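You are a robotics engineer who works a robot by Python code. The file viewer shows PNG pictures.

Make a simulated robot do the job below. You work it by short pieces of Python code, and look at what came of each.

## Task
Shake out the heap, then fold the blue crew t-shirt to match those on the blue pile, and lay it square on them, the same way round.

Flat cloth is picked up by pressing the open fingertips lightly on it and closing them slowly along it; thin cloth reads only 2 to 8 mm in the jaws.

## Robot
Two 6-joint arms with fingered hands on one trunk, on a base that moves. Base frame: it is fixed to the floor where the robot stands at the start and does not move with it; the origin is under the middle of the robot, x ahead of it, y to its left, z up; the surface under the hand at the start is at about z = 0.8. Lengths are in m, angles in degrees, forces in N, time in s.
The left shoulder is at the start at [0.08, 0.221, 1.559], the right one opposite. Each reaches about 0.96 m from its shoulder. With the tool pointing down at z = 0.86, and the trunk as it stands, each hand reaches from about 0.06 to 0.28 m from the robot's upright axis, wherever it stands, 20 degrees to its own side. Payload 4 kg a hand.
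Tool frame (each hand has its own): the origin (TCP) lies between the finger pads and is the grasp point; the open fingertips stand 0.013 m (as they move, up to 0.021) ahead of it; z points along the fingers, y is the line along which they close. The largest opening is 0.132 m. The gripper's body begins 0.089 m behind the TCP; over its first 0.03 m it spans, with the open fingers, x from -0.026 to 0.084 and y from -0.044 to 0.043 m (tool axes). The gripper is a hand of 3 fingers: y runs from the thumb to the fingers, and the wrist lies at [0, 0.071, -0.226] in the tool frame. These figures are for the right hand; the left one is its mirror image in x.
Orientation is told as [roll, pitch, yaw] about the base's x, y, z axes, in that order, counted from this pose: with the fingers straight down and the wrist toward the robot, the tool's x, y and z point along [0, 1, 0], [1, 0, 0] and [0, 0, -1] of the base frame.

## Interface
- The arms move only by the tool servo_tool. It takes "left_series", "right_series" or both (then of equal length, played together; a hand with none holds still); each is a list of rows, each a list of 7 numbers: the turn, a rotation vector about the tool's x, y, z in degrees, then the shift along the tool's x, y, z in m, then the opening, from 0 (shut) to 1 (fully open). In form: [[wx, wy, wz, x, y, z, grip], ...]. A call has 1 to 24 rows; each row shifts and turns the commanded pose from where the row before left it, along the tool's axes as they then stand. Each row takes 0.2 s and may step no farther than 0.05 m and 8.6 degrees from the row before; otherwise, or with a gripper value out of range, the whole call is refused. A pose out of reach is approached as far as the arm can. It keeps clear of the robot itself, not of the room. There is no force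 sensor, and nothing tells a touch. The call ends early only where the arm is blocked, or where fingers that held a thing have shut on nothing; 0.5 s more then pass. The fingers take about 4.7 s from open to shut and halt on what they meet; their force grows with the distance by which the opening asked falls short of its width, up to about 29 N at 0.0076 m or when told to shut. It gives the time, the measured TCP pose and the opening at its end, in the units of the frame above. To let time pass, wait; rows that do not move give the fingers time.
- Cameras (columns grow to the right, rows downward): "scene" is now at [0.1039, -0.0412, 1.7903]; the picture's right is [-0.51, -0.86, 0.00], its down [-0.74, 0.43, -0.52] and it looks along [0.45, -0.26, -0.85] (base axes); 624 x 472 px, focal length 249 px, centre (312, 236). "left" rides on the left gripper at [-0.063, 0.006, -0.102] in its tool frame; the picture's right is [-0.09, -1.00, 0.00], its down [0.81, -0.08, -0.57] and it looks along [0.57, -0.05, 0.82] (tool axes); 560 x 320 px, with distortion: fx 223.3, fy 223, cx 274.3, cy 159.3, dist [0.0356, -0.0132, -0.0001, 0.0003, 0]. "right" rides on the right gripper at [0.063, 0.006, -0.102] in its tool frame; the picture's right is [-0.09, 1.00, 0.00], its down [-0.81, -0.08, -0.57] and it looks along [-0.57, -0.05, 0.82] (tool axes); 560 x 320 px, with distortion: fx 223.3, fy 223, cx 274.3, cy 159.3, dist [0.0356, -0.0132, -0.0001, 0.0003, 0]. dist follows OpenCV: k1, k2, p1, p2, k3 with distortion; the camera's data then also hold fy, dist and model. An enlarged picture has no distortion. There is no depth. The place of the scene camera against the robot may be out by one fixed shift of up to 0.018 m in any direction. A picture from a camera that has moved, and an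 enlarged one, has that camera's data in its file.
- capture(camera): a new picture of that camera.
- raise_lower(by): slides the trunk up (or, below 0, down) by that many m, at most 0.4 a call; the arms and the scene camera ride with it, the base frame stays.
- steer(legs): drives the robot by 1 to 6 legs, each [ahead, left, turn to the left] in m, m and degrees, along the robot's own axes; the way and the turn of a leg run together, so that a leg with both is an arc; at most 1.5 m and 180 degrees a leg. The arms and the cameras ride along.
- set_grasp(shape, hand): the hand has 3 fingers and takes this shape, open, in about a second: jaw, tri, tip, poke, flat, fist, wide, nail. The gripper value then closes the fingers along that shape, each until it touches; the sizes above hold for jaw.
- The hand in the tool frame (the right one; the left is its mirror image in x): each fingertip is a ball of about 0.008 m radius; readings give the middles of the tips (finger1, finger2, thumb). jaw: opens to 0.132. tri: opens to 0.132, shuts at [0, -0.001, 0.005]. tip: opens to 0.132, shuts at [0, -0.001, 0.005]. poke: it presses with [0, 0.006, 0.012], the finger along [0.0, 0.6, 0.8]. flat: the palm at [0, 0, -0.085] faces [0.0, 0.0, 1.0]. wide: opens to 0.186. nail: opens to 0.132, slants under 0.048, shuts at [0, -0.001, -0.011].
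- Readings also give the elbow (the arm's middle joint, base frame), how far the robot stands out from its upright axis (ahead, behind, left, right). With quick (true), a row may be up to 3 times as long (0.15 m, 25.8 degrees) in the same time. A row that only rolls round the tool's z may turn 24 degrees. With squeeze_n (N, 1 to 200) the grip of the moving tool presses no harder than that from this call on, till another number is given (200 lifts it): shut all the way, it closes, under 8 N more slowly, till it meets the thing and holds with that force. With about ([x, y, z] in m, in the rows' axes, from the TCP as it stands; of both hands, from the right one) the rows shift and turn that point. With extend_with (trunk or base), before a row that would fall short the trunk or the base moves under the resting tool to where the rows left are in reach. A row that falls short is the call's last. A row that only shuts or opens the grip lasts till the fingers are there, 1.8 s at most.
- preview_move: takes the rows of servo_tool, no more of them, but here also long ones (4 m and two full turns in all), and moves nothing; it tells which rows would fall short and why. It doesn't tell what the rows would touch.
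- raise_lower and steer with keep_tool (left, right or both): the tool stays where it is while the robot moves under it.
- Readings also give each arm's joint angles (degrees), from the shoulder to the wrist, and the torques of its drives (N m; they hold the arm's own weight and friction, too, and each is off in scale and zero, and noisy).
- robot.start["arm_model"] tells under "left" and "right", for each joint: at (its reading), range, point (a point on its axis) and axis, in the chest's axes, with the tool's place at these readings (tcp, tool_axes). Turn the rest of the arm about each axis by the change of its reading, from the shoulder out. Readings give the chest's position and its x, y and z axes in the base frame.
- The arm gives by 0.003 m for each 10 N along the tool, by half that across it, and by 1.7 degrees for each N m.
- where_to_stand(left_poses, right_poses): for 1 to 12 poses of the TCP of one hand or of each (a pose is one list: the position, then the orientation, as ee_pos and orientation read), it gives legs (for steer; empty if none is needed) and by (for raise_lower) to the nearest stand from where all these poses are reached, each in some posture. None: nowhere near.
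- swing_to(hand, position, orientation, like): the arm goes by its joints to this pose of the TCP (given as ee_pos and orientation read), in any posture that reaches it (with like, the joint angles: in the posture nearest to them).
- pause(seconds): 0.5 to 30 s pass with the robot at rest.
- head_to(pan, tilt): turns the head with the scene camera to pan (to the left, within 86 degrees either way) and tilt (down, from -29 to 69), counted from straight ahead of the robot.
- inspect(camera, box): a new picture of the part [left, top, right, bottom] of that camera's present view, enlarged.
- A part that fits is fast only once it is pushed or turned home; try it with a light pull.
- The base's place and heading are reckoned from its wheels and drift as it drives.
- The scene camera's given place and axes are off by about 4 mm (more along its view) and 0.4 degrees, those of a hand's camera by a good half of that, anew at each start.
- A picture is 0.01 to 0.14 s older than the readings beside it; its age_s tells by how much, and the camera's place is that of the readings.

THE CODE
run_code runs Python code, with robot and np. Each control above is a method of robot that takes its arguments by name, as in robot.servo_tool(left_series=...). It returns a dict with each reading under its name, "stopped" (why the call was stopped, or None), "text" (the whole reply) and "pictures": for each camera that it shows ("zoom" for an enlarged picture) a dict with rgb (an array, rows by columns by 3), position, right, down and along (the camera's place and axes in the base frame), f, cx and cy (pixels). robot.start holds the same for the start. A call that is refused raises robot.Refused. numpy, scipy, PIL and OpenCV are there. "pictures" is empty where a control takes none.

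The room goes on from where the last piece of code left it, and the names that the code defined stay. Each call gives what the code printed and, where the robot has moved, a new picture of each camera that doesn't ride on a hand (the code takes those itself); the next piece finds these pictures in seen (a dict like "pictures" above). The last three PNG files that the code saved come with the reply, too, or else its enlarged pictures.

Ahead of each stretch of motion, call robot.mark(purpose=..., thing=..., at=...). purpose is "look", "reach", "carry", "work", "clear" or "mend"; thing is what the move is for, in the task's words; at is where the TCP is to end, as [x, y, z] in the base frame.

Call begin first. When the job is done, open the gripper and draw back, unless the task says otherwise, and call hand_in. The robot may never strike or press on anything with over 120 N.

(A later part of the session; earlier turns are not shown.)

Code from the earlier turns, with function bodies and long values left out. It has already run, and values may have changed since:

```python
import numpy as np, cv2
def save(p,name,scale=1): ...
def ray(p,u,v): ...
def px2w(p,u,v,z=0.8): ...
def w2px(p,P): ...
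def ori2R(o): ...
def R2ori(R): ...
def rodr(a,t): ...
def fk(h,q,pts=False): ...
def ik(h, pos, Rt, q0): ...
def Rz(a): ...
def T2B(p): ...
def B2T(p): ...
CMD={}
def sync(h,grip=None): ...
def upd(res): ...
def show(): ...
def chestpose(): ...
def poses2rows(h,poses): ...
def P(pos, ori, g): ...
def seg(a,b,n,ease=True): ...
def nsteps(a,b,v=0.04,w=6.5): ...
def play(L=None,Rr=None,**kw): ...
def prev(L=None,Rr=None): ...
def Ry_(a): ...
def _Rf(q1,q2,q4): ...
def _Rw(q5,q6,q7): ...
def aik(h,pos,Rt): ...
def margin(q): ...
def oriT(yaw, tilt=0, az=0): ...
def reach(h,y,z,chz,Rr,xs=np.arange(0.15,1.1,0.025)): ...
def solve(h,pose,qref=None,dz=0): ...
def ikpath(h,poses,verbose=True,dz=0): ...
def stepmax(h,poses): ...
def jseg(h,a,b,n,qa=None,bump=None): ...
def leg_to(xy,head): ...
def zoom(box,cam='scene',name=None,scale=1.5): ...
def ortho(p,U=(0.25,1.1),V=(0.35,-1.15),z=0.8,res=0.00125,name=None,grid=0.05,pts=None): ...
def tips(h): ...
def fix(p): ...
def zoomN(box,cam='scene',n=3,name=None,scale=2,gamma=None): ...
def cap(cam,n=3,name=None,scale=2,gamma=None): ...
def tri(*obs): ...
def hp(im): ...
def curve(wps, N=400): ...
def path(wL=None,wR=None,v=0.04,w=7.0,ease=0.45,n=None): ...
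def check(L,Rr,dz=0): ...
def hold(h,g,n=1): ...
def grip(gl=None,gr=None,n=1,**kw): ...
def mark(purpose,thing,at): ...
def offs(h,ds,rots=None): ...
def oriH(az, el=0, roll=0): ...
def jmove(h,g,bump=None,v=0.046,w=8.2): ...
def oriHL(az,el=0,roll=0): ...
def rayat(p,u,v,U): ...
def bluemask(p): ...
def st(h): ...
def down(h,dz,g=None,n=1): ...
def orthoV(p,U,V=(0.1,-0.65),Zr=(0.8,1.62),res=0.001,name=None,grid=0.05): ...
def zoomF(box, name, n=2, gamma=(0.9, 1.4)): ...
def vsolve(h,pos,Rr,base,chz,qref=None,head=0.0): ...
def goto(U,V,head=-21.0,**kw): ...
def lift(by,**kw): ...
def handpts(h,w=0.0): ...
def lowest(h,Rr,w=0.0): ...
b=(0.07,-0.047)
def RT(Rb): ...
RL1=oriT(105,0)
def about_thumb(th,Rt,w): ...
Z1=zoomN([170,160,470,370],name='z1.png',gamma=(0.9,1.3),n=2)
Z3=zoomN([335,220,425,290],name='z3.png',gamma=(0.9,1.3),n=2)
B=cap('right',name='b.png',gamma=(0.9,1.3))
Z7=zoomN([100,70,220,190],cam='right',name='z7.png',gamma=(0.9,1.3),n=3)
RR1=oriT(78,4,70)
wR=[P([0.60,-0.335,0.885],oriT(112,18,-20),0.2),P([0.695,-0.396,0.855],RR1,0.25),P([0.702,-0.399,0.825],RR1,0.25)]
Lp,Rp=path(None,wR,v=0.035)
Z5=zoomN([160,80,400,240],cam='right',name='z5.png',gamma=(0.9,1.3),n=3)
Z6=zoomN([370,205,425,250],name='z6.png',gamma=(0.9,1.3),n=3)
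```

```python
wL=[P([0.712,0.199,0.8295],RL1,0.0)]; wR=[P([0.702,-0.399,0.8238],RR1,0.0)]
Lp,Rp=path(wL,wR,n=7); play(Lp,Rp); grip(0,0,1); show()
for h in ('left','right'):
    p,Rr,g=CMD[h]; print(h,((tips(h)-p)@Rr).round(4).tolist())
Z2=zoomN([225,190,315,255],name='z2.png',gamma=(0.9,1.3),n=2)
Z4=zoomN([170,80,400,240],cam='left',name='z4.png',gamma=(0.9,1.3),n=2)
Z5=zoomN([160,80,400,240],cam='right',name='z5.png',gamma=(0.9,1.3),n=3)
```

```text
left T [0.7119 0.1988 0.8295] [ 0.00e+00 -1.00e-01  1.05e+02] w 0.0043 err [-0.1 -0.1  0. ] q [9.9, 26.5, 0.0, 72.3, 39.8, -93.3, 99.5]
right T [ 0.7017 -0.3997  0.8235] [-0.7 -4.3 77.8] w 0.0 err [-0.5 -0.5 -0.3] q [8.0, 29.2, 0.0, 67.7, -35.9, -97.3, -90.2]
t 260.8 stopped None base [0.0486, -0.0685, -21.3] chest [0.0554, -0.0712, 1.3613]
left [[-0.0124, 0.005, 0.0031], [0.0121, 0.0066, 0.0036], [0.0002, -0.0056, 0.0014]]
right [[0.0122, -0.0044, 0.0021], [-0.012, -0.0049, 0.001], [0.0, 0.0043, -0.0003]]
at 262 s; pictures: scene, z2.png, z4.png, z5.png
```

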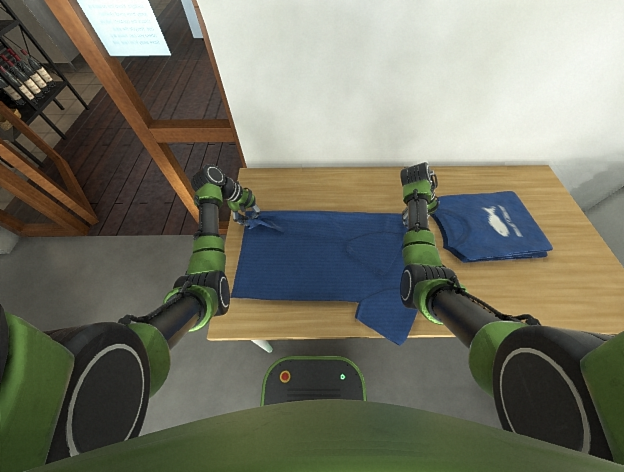

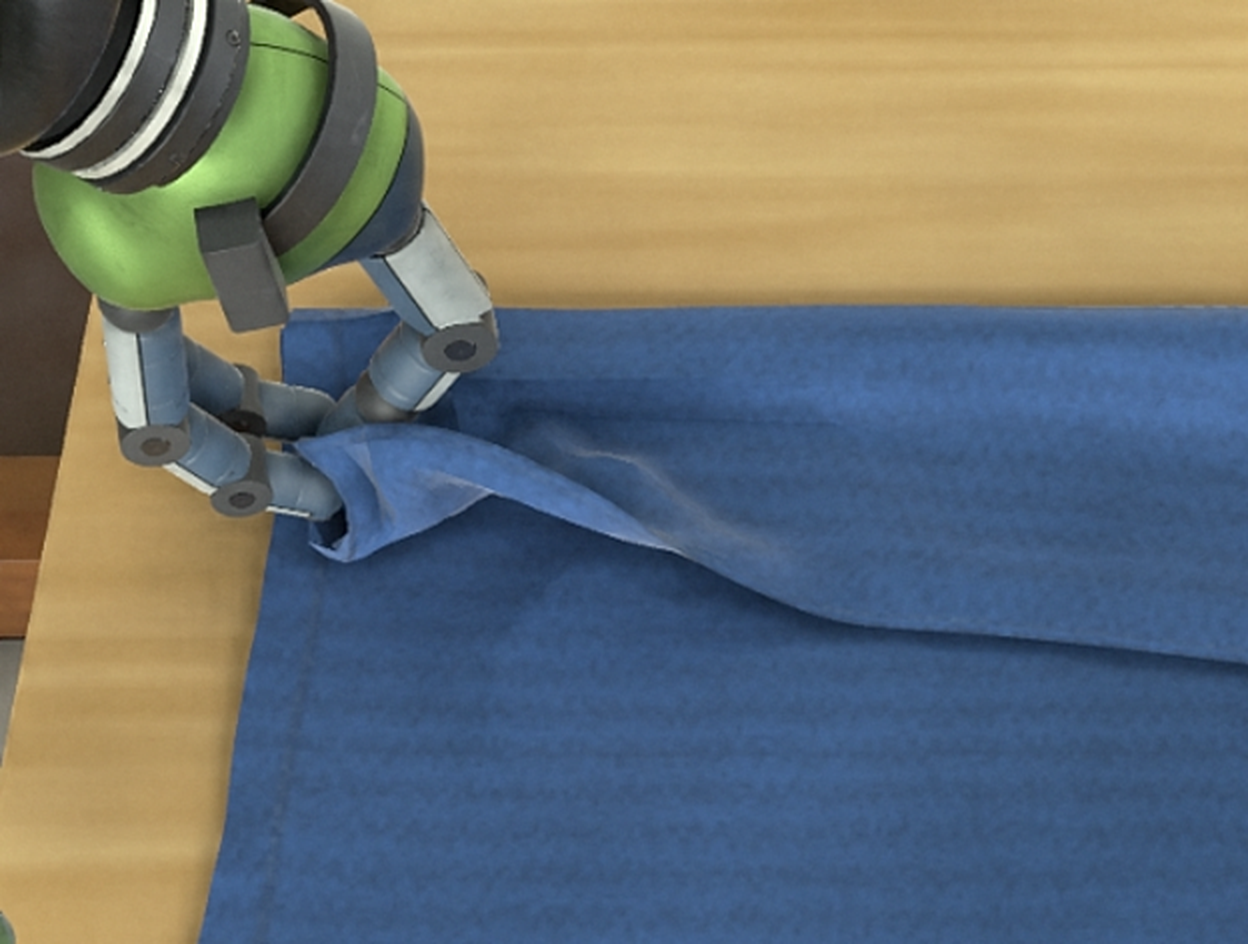

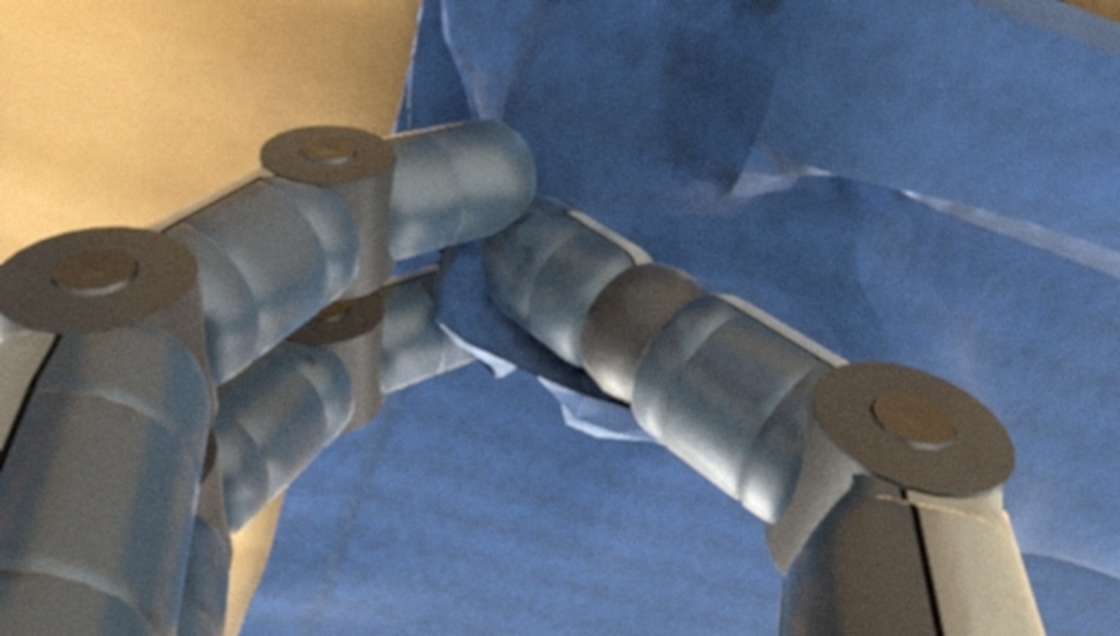

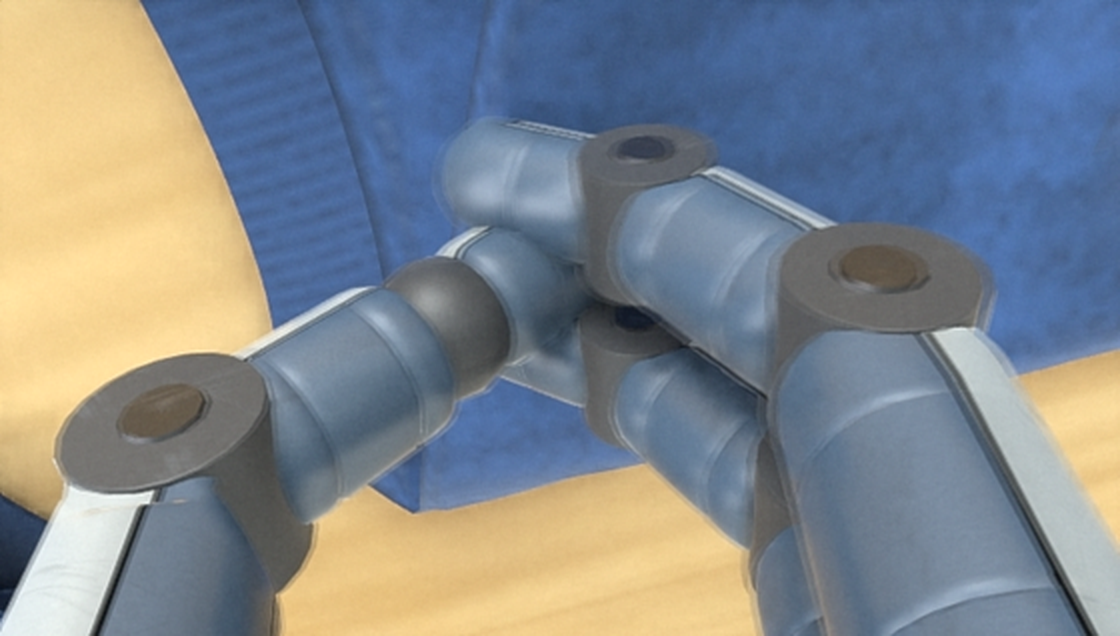

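```python
sync('right')
RR1=oriT(78,0)
Z5a=Z5
wR=[P([0.706,-0.390,0.828],RR1,0.27)]
Lp,Rp=path(None,wR,n=7); play(Lp,Rp)
Z5a=zoomN([160,80,400,240],cam='right',name='z5a.png',gamma=(0.9,1.3),n=3)
wR=[P([0.706,-0.388,0.8205],RR1,0.27)]
Lp,Rp=path(None,wR,n=3); play(Lp,Rp); show(); print([B2T(t).round(4) for t in tips('right')])
Z5=zoomN([160,80,400,240],cam='right',name='z5.png',gamma=(0.9,1.3),n=3)
Z6=zoomN([370,205,425,250],name='z6.png',gamma=(0.9,1.3),n=3)
```

```text
left T [0.7119 0.1988 0.8295] [ 0.00e+00 -1.00e-01  1.05e+02] w 0.0043 err [-0.1 -0.1  0. ] q [9.9, 26.5, 0.0, 72.3, 39.8, -93.3, 99.5]
right T [ 0.7065 -0.3878  0.8205] [ 0.   0.2 77.8] w 0.0338 err [0.5 0.  0. ] q [5.0, 30.7, 0.0, 63.9, -40.2, -98.0, -87.4]
t 267.8 stopped None base [0.0486, -0.0685, -21.3] chest [0.0554, -0.0711, 1.3613]
[array([ 0.7006, -0.3597,  0.8139]), array([ 0.7233, -0.3653,  0.8142]), array([ 0.7004, -0.4138,  0.8162])]
at 268 s; pictures: scene, z5a.png, z5.png, z6.png
```

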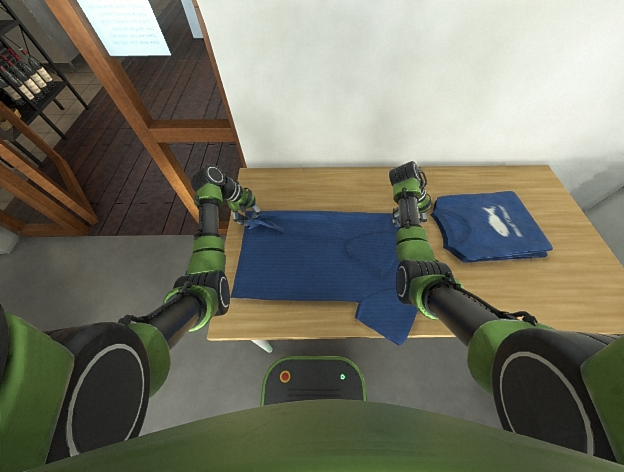

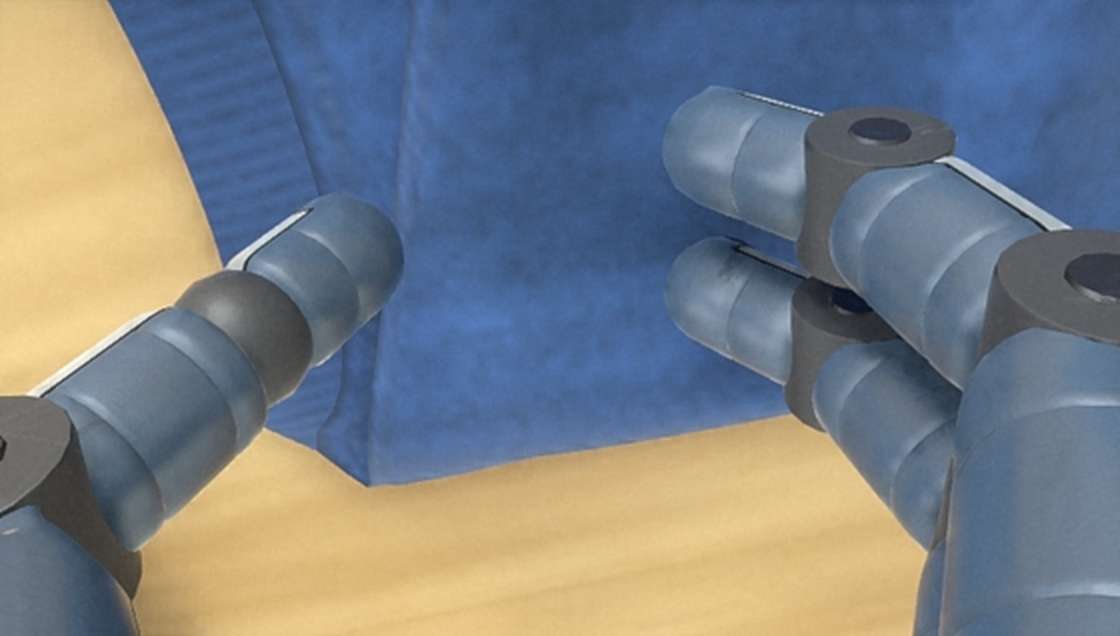

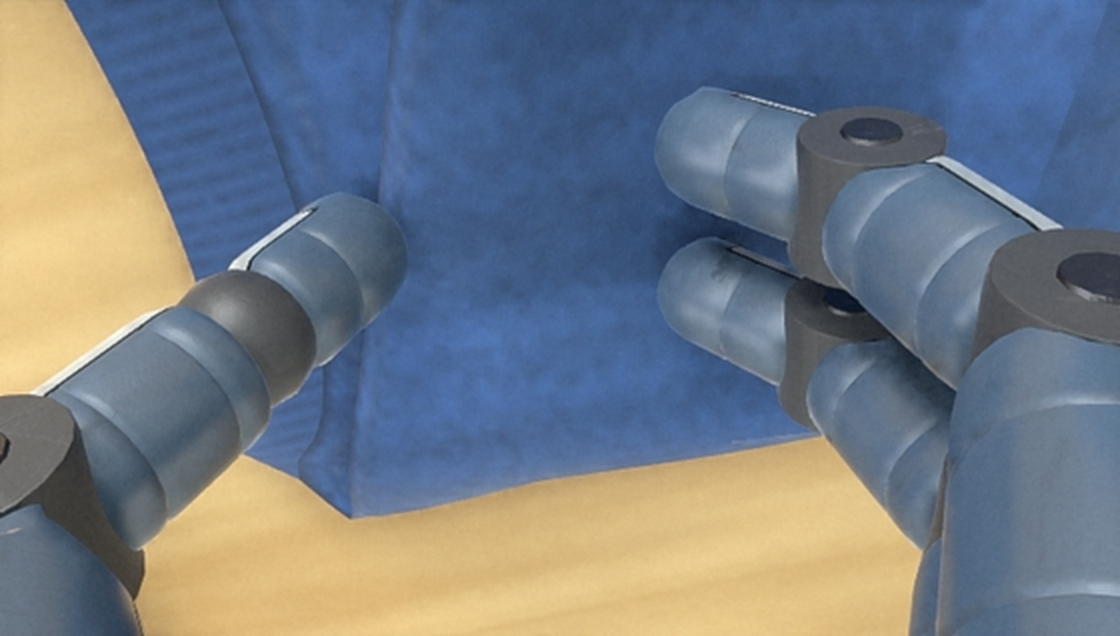

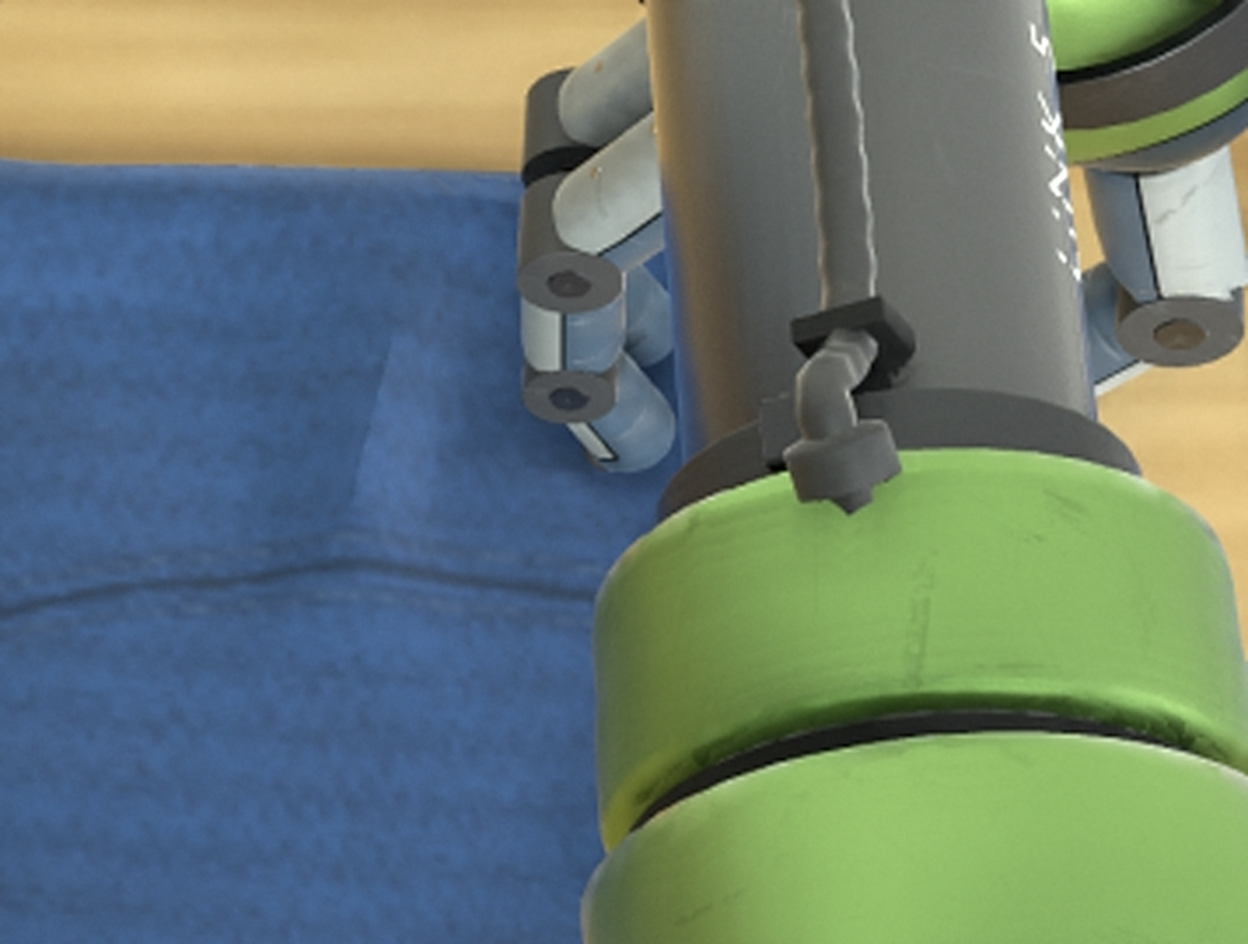

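```python
wR=[P([0.706,-0.389,0.8185],RR1,0.0)]
Lp,Rp=path(None,wR,n=8); play(Lp,Rp); grip(None,0,1); show()
p,Rr,g=CMD['right']; print(((tips('right')-p)@Rr).round(4).tolist())
Z5=zoomN([160,80,400,240],cam='right',name='z5.png',gamma=(0.9,1.3),n=3)
Z6=zoomN([370,205,425,250],name='z6.png',gamma=(0.9,1.3),n=3)
```

```text
left T [0.7119 0.1989 0.8295] [ 0.00e+00 -1.00e-01  1.05e+02] w 0.0043 err [-0.1 -0.   0. ] q [9.9, 26.5, 0.0, 72.3, 39.8, -93.3, 99.5]
right T [ 0.7067 -0.3886  0.8189] [ 0.   0.2 77.8] w 0.0034 err [0.8 0.1 0.4] q [5.1, 30.8, 0.0, 63.5, -40.2, -97.6, -87.3]
t 270.7 stopped None base [0.0486, -0.0685, -21.3] chest [0.0553, -0.0709, 1.3613]
[[0.012, 0.0035, 0.0026], [-0.0125, 0.002, 0.0015], [-0.0001, -0.0009, -0.0011]]
at 271 s; pictures: scene, z5.png, z6.png
```

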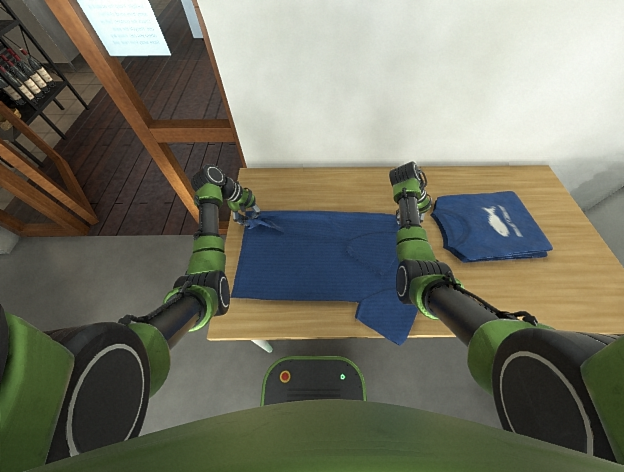

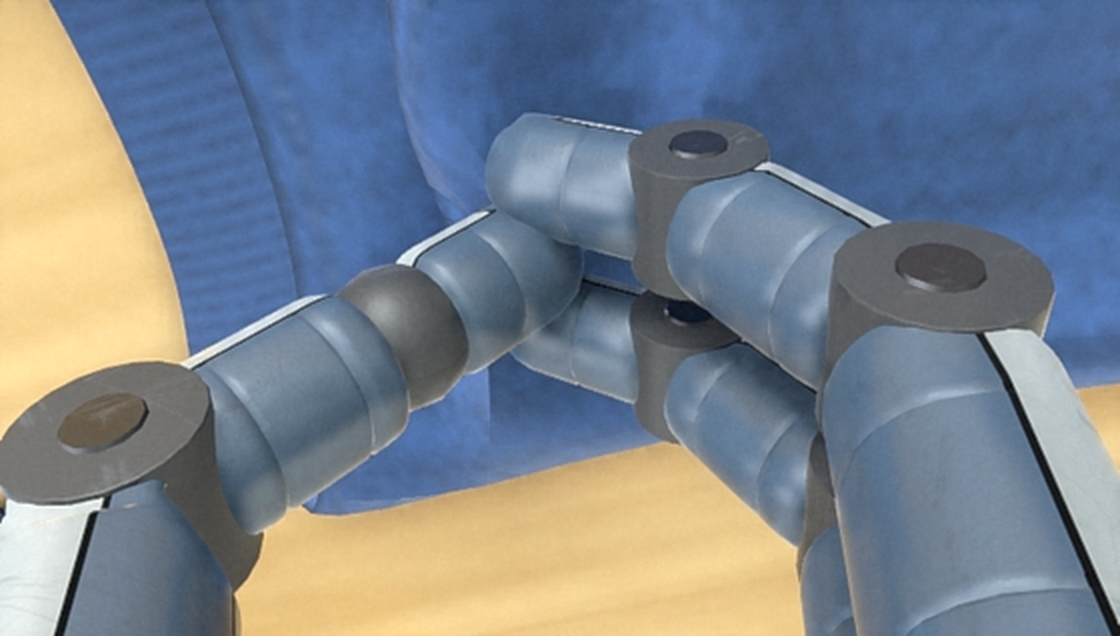

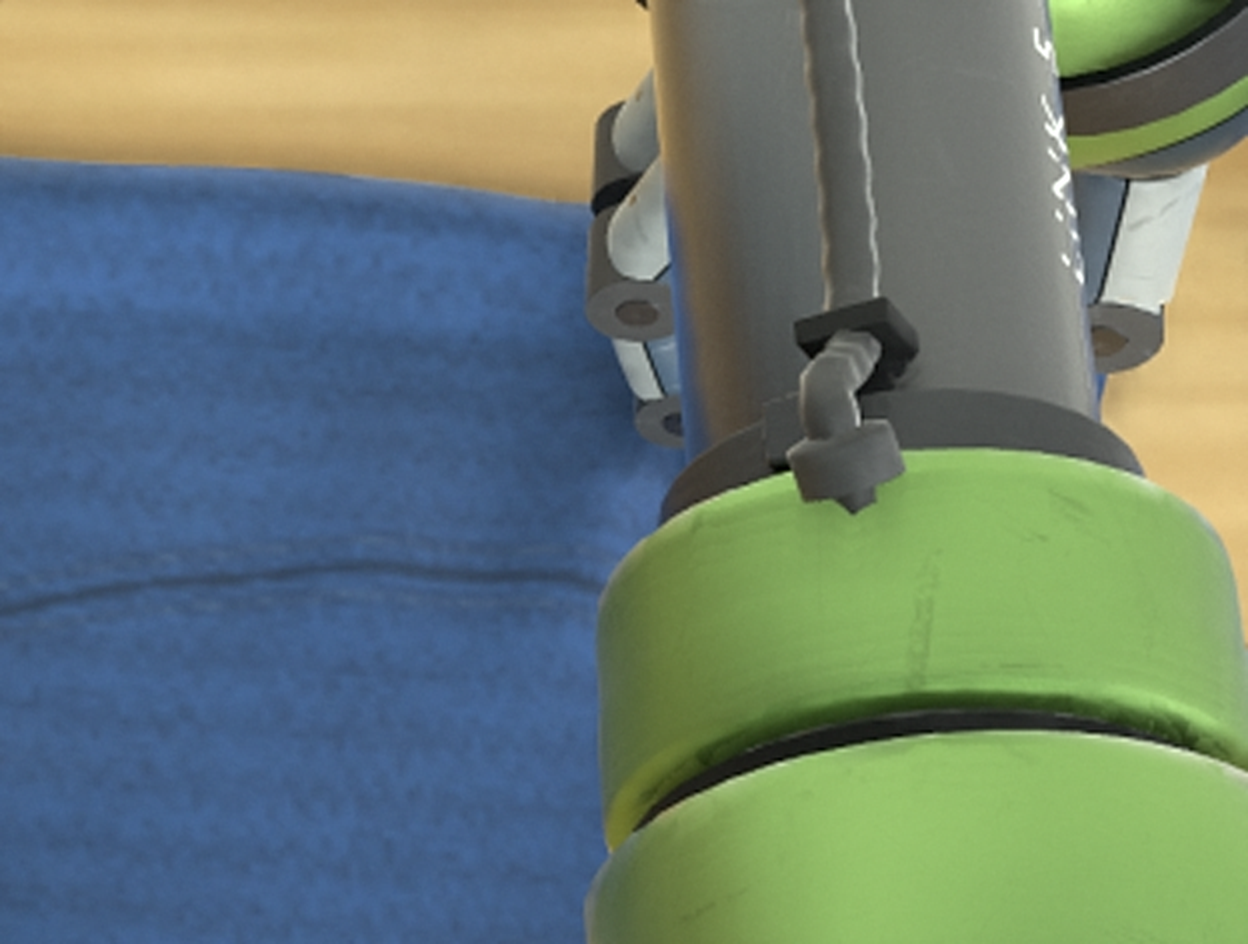

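```python
sync('left'); sync('right')
mark('mend','far side fold of the t-shirt',[0.783,-0.39,0.826])
wL=[P([0.728,0.203,0.866],RL1,0.0)]; wR=[P([0.722,-0.391,0.843],RR1,0.0)]
Lp,Rp=path(wL,wR,v=0.014); play(Lp,Rp); show()
Z2=zoomN([225,190,315,255],name='z2.png',gamma=(0.9,1.3),n=2)
Z5=zoomN([160,80,400,240],cam='right',name='z5.png',gamma=(0.9,1.3),n=2)
Z1=zoomN([170,160,470,370],name='z1.png',gamma=(0.9,1.3),n=2)
```

```text
left T [0.7281 0.203  0.8661] [ 0.00e+00 -1.00e-01  1.05e+02] w 0.0043 err [ 0.1 -0.   0.1] q [10.1, 29.8, 0.0, 73.0, 40.1, -96.5, 102.1]
right T [ 0.7214 -0.3915  0.842 ] [ 0.1  0.2 78.3] w 0.0016 err [-0.7 -0.2 -1. ] q [5.2, 33.5, 0.0, 62.8, -40.4, -98.9, -89.1]
t 272.3 stopped None base [0.0486, -0.0685, -21.3] chest [0.0556, -0.0711, 1.3613]
at 272 s; pictures: scene, z2.png, z5.png, z1.png
```

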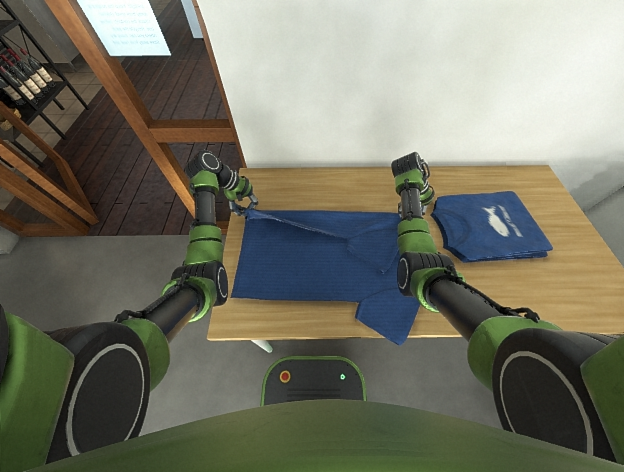

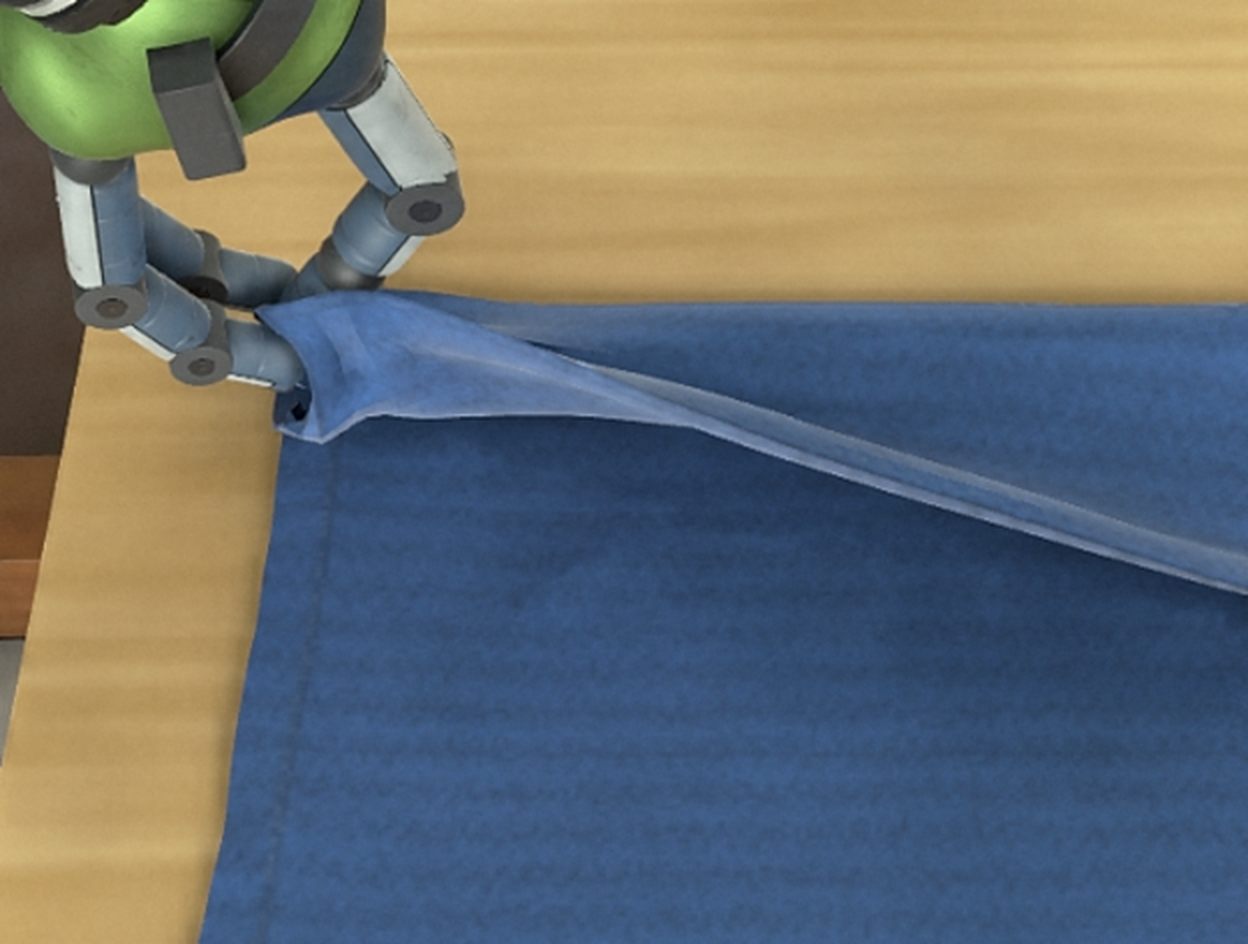

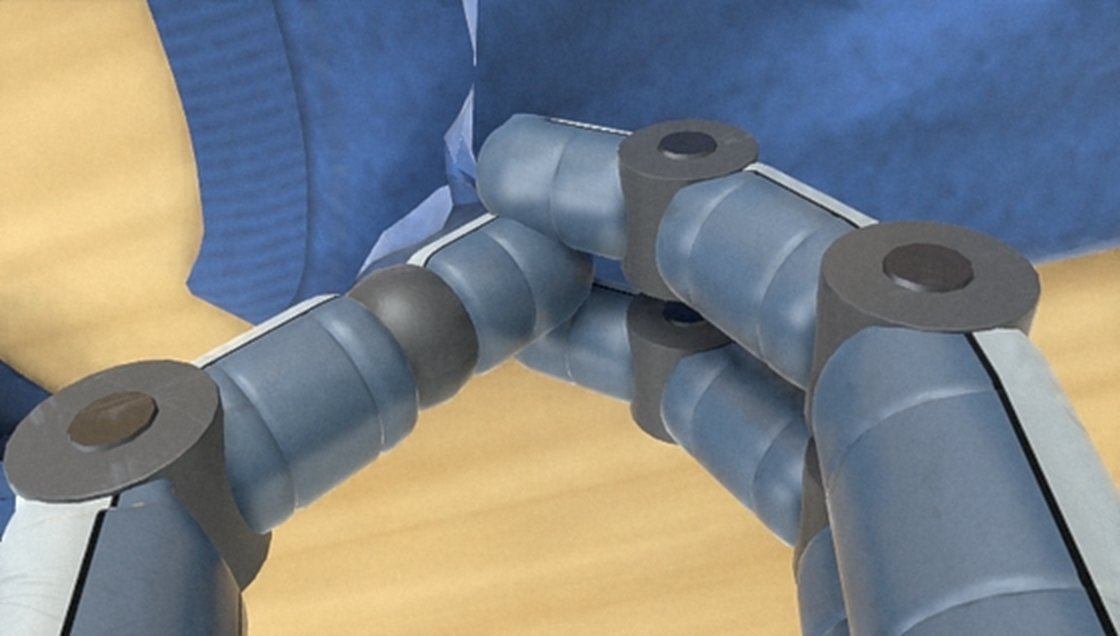

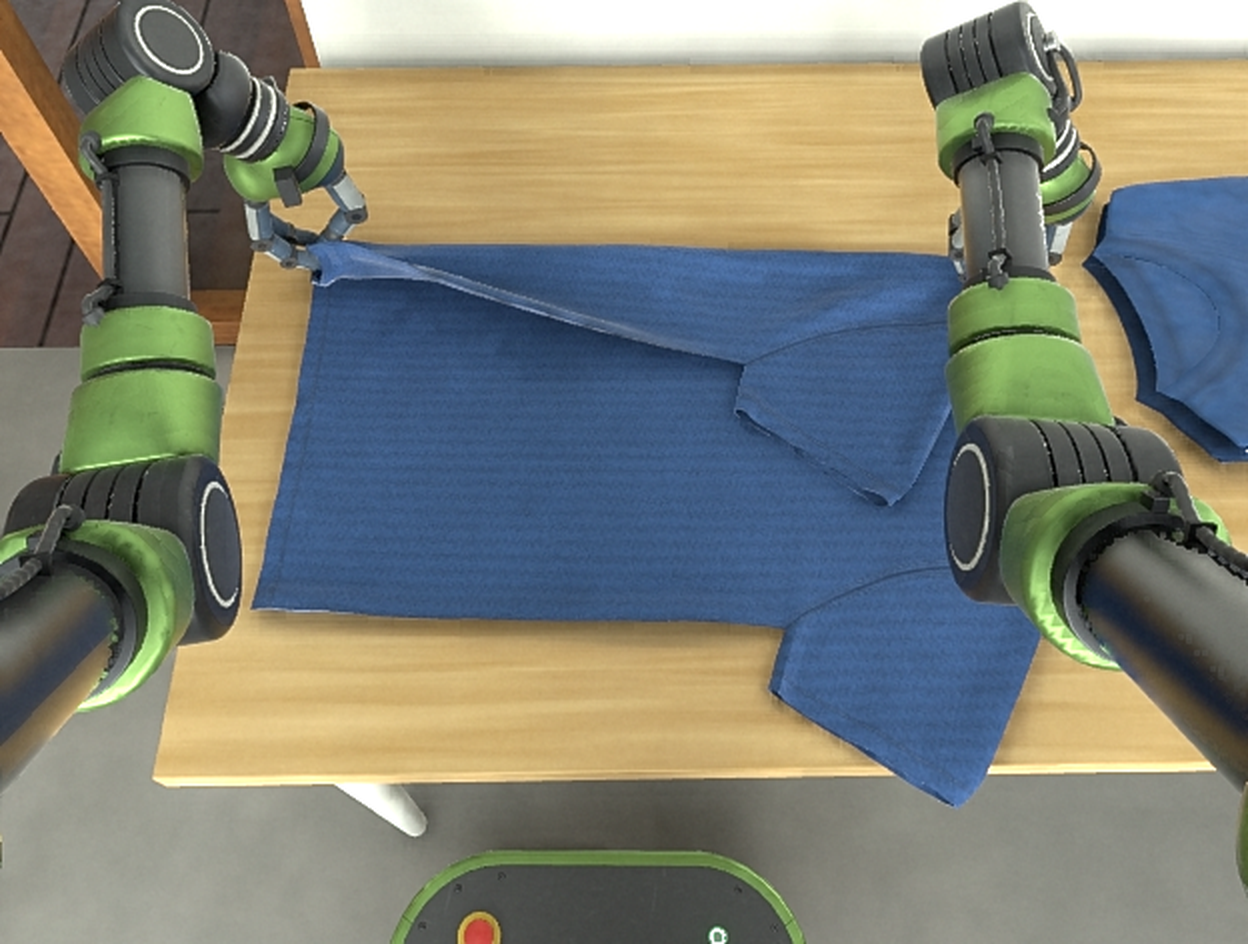

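```python
wL=[P([0.765,0.203,0.878],oriT(103,15),0.0),P([0.803,0.203,0.875],oriT(100,30),0.0)]
wR=[P([0.755,-0.391,0.847],oriT(82,2),0.0),P([0.787,-0.391,0.840],oriT(86,4),0.0)]
Lp,Rp=path(wL,wR,v=0.014); check(Lp,Rp); play(Lp,Rp); show()
Z2=zoomN([225,190,315,255],name='z2.png',gamma=(0.9,1.3),n=2)
Z1=zoomN([170,160,470,370],name='z1.png',gamma=(0.9,1.3),n=2); ortho(Z1,(0.45,0.9),(0.3,-0.55),0.812,0.0007,name='o.png')
```

```text
left margins [20, 22, 25, 28, 31, 34, 37, 39] maxjump 4.5 end q [ 11.  25.   0.  76.  47. -76.  77.]
  n 8 step (np.float64(4.8), np.float64(0.012))
right margins [17, 19, 20, 22, 25, 27, 29, 31] maxjump 3.1 end q [  5.  44.   0.  44. -40. -84. -87.]
  n 8 step (np.float64(1.4), np.float64(0.01))
left T [0.8026 0.2031 0.8759] [-29.8   5.1  98.8] w 0.0043 err [-0.3  0.3  0.9] q [10.8, 24.1, 0.0, 77.5, 47.0, -76.7, 77.5]
right T [ 0.7863 -0.391   0.8388] [-4.  -0.4 86.1] w 0.0016 err [-0.6  0.3 -1.2] q [4.8, 42.2, 0.0, 47.1, -39.7, -85.5, -87.6]
t 274.9 stopped None base [0.0486, -0.0685, -21.3] chest [0.0557, -0.0712, 1.3613]
at 275 s; pictures: scene, z2.png, z1.png, o.png
```

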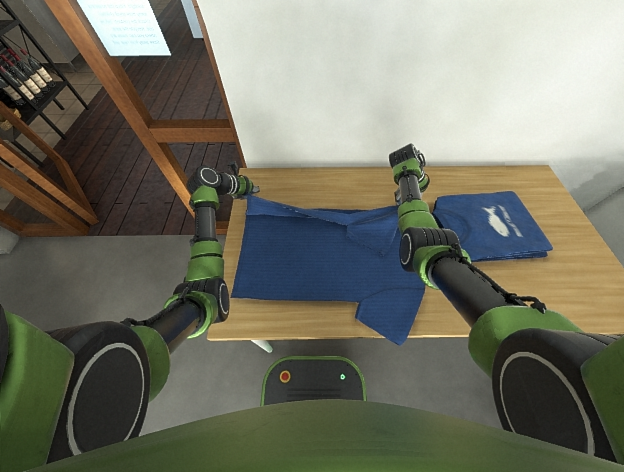

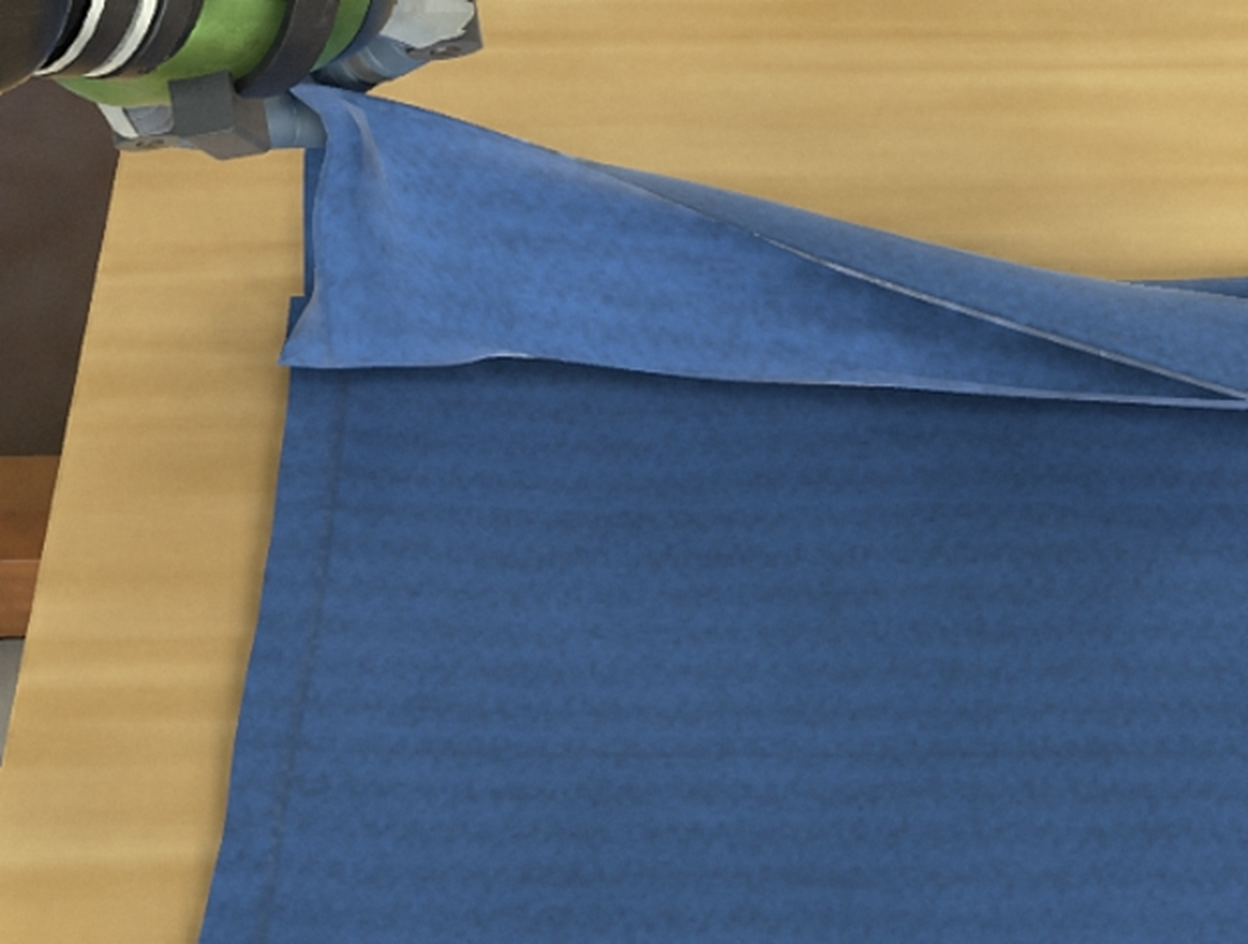

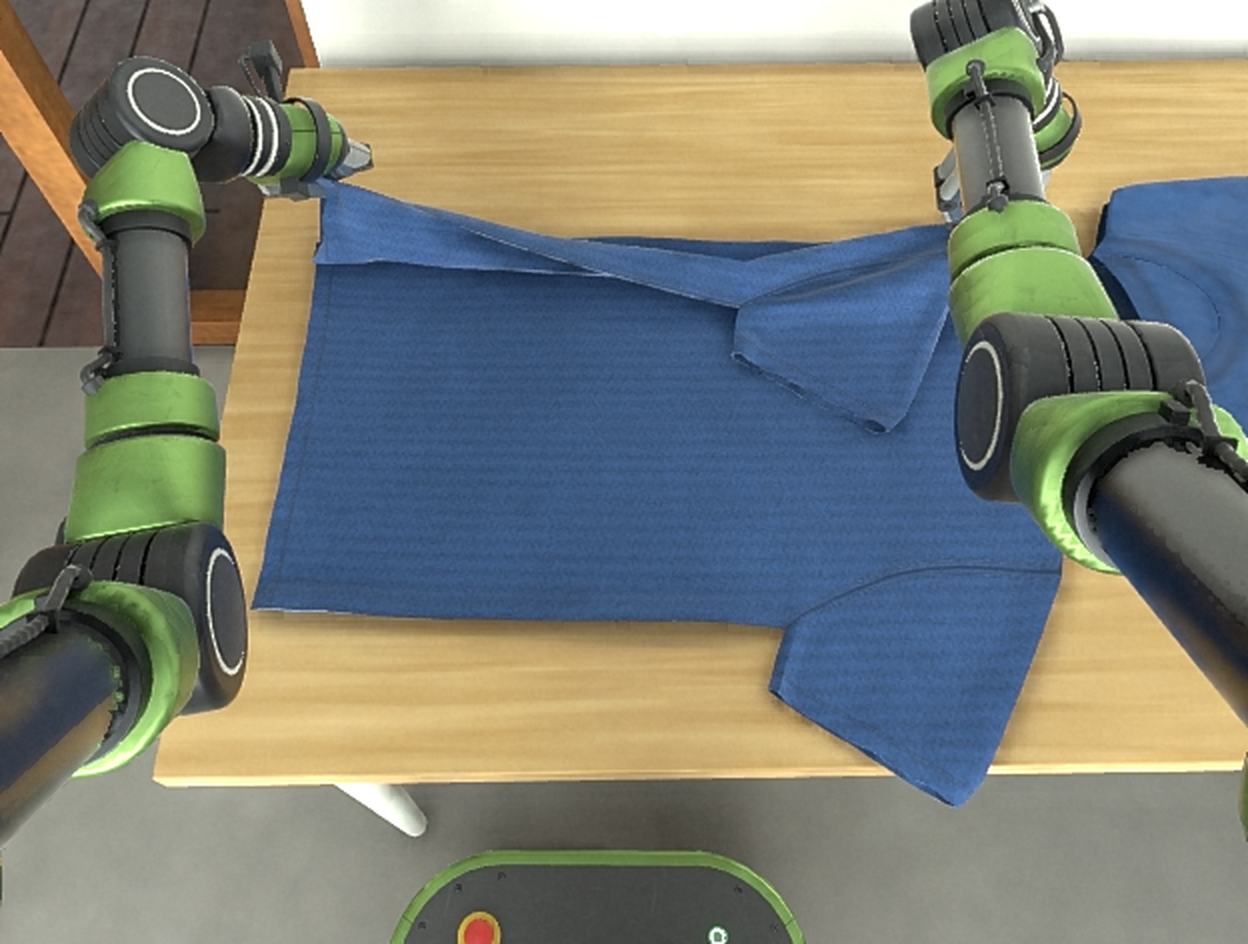

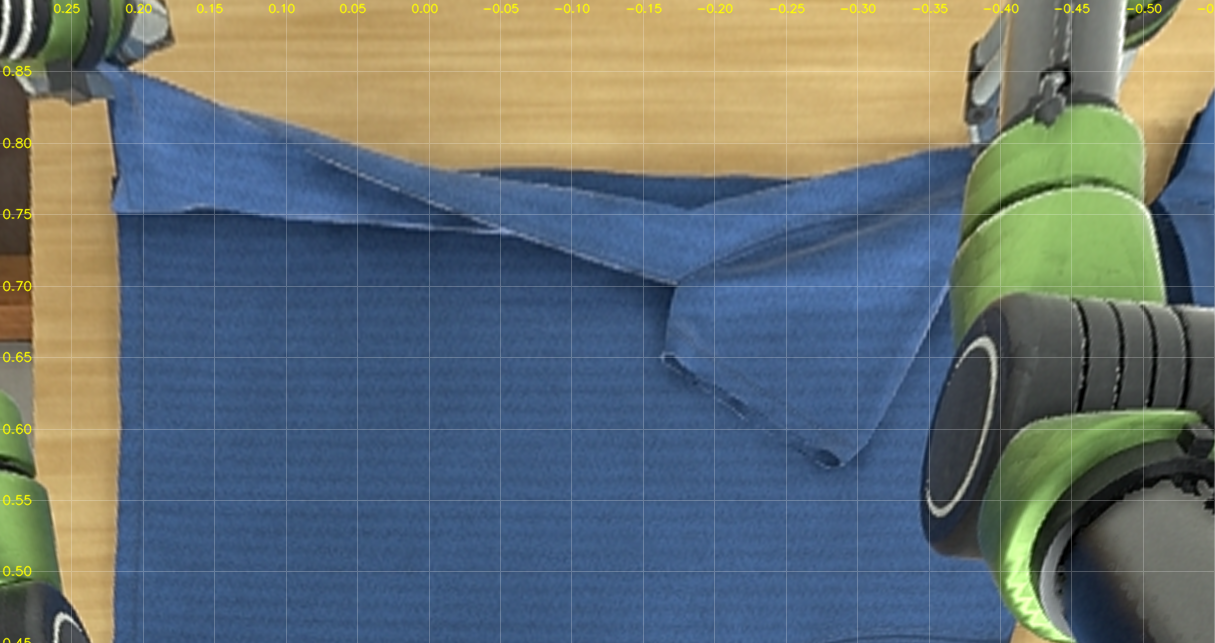

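```python
wL=[P([0.835,0.203,0.884],oriT(100,35),0.0)]
wR=[P([0.792,-0.391,0.843],oriT(86,4),0.0)]
Lp,Rp=path(wL,wR,v=0.012); check(Lp,Rp); play(Lp,Rp); show()
Z2=zoomN([225,180,335,255],name='z2.png',gamma=(0.9,1.3),n=2)
Z1=zoomN([170,160,470,370],name='z1.png',gamma=(0.9,1.3),n=2); 
A=cap('left',name='a.png',gamma=(0.9,1.3))
```

```text
left margins [39, 41, 42, 43, 44] maxjump 2.3 end q [ 10.  28.   0.  71.  49. -71.  72.]
  n 5 step (np.float64(1.4), np.float64(0.009))
right margins [31, 31, 31, 31, 31] maxjump 3.4 end q [  5.  45.   0.  42. -40. -84. -86.]
  n 5 step (np.float64(0.0), np.float64(0.002))
left T [0.8347 0.2029 0.8849] [-34.8   5.9  98.4] w 0.0043 err [-0.3  0.   0.9] q [10.5, 26.7, 0.0, 73.1, 49.3, -71.7, 72.5]
right T [ 0.7913 -0.3903  0.8424] [-4.  -0.4 86.1] w 0.0016 err [-0.4  0.9 -0.6] q [4.7, 43.3, 0.0, 45.6, -39.7, -85.3, -87.3]
t 276.5 stopped None base [0.0486, -0.0685, -21.3] chest [0.0559, -0.0713, 1.3613]
at 277 s; pictures: scene, z2.png, z1.png, a.png
```

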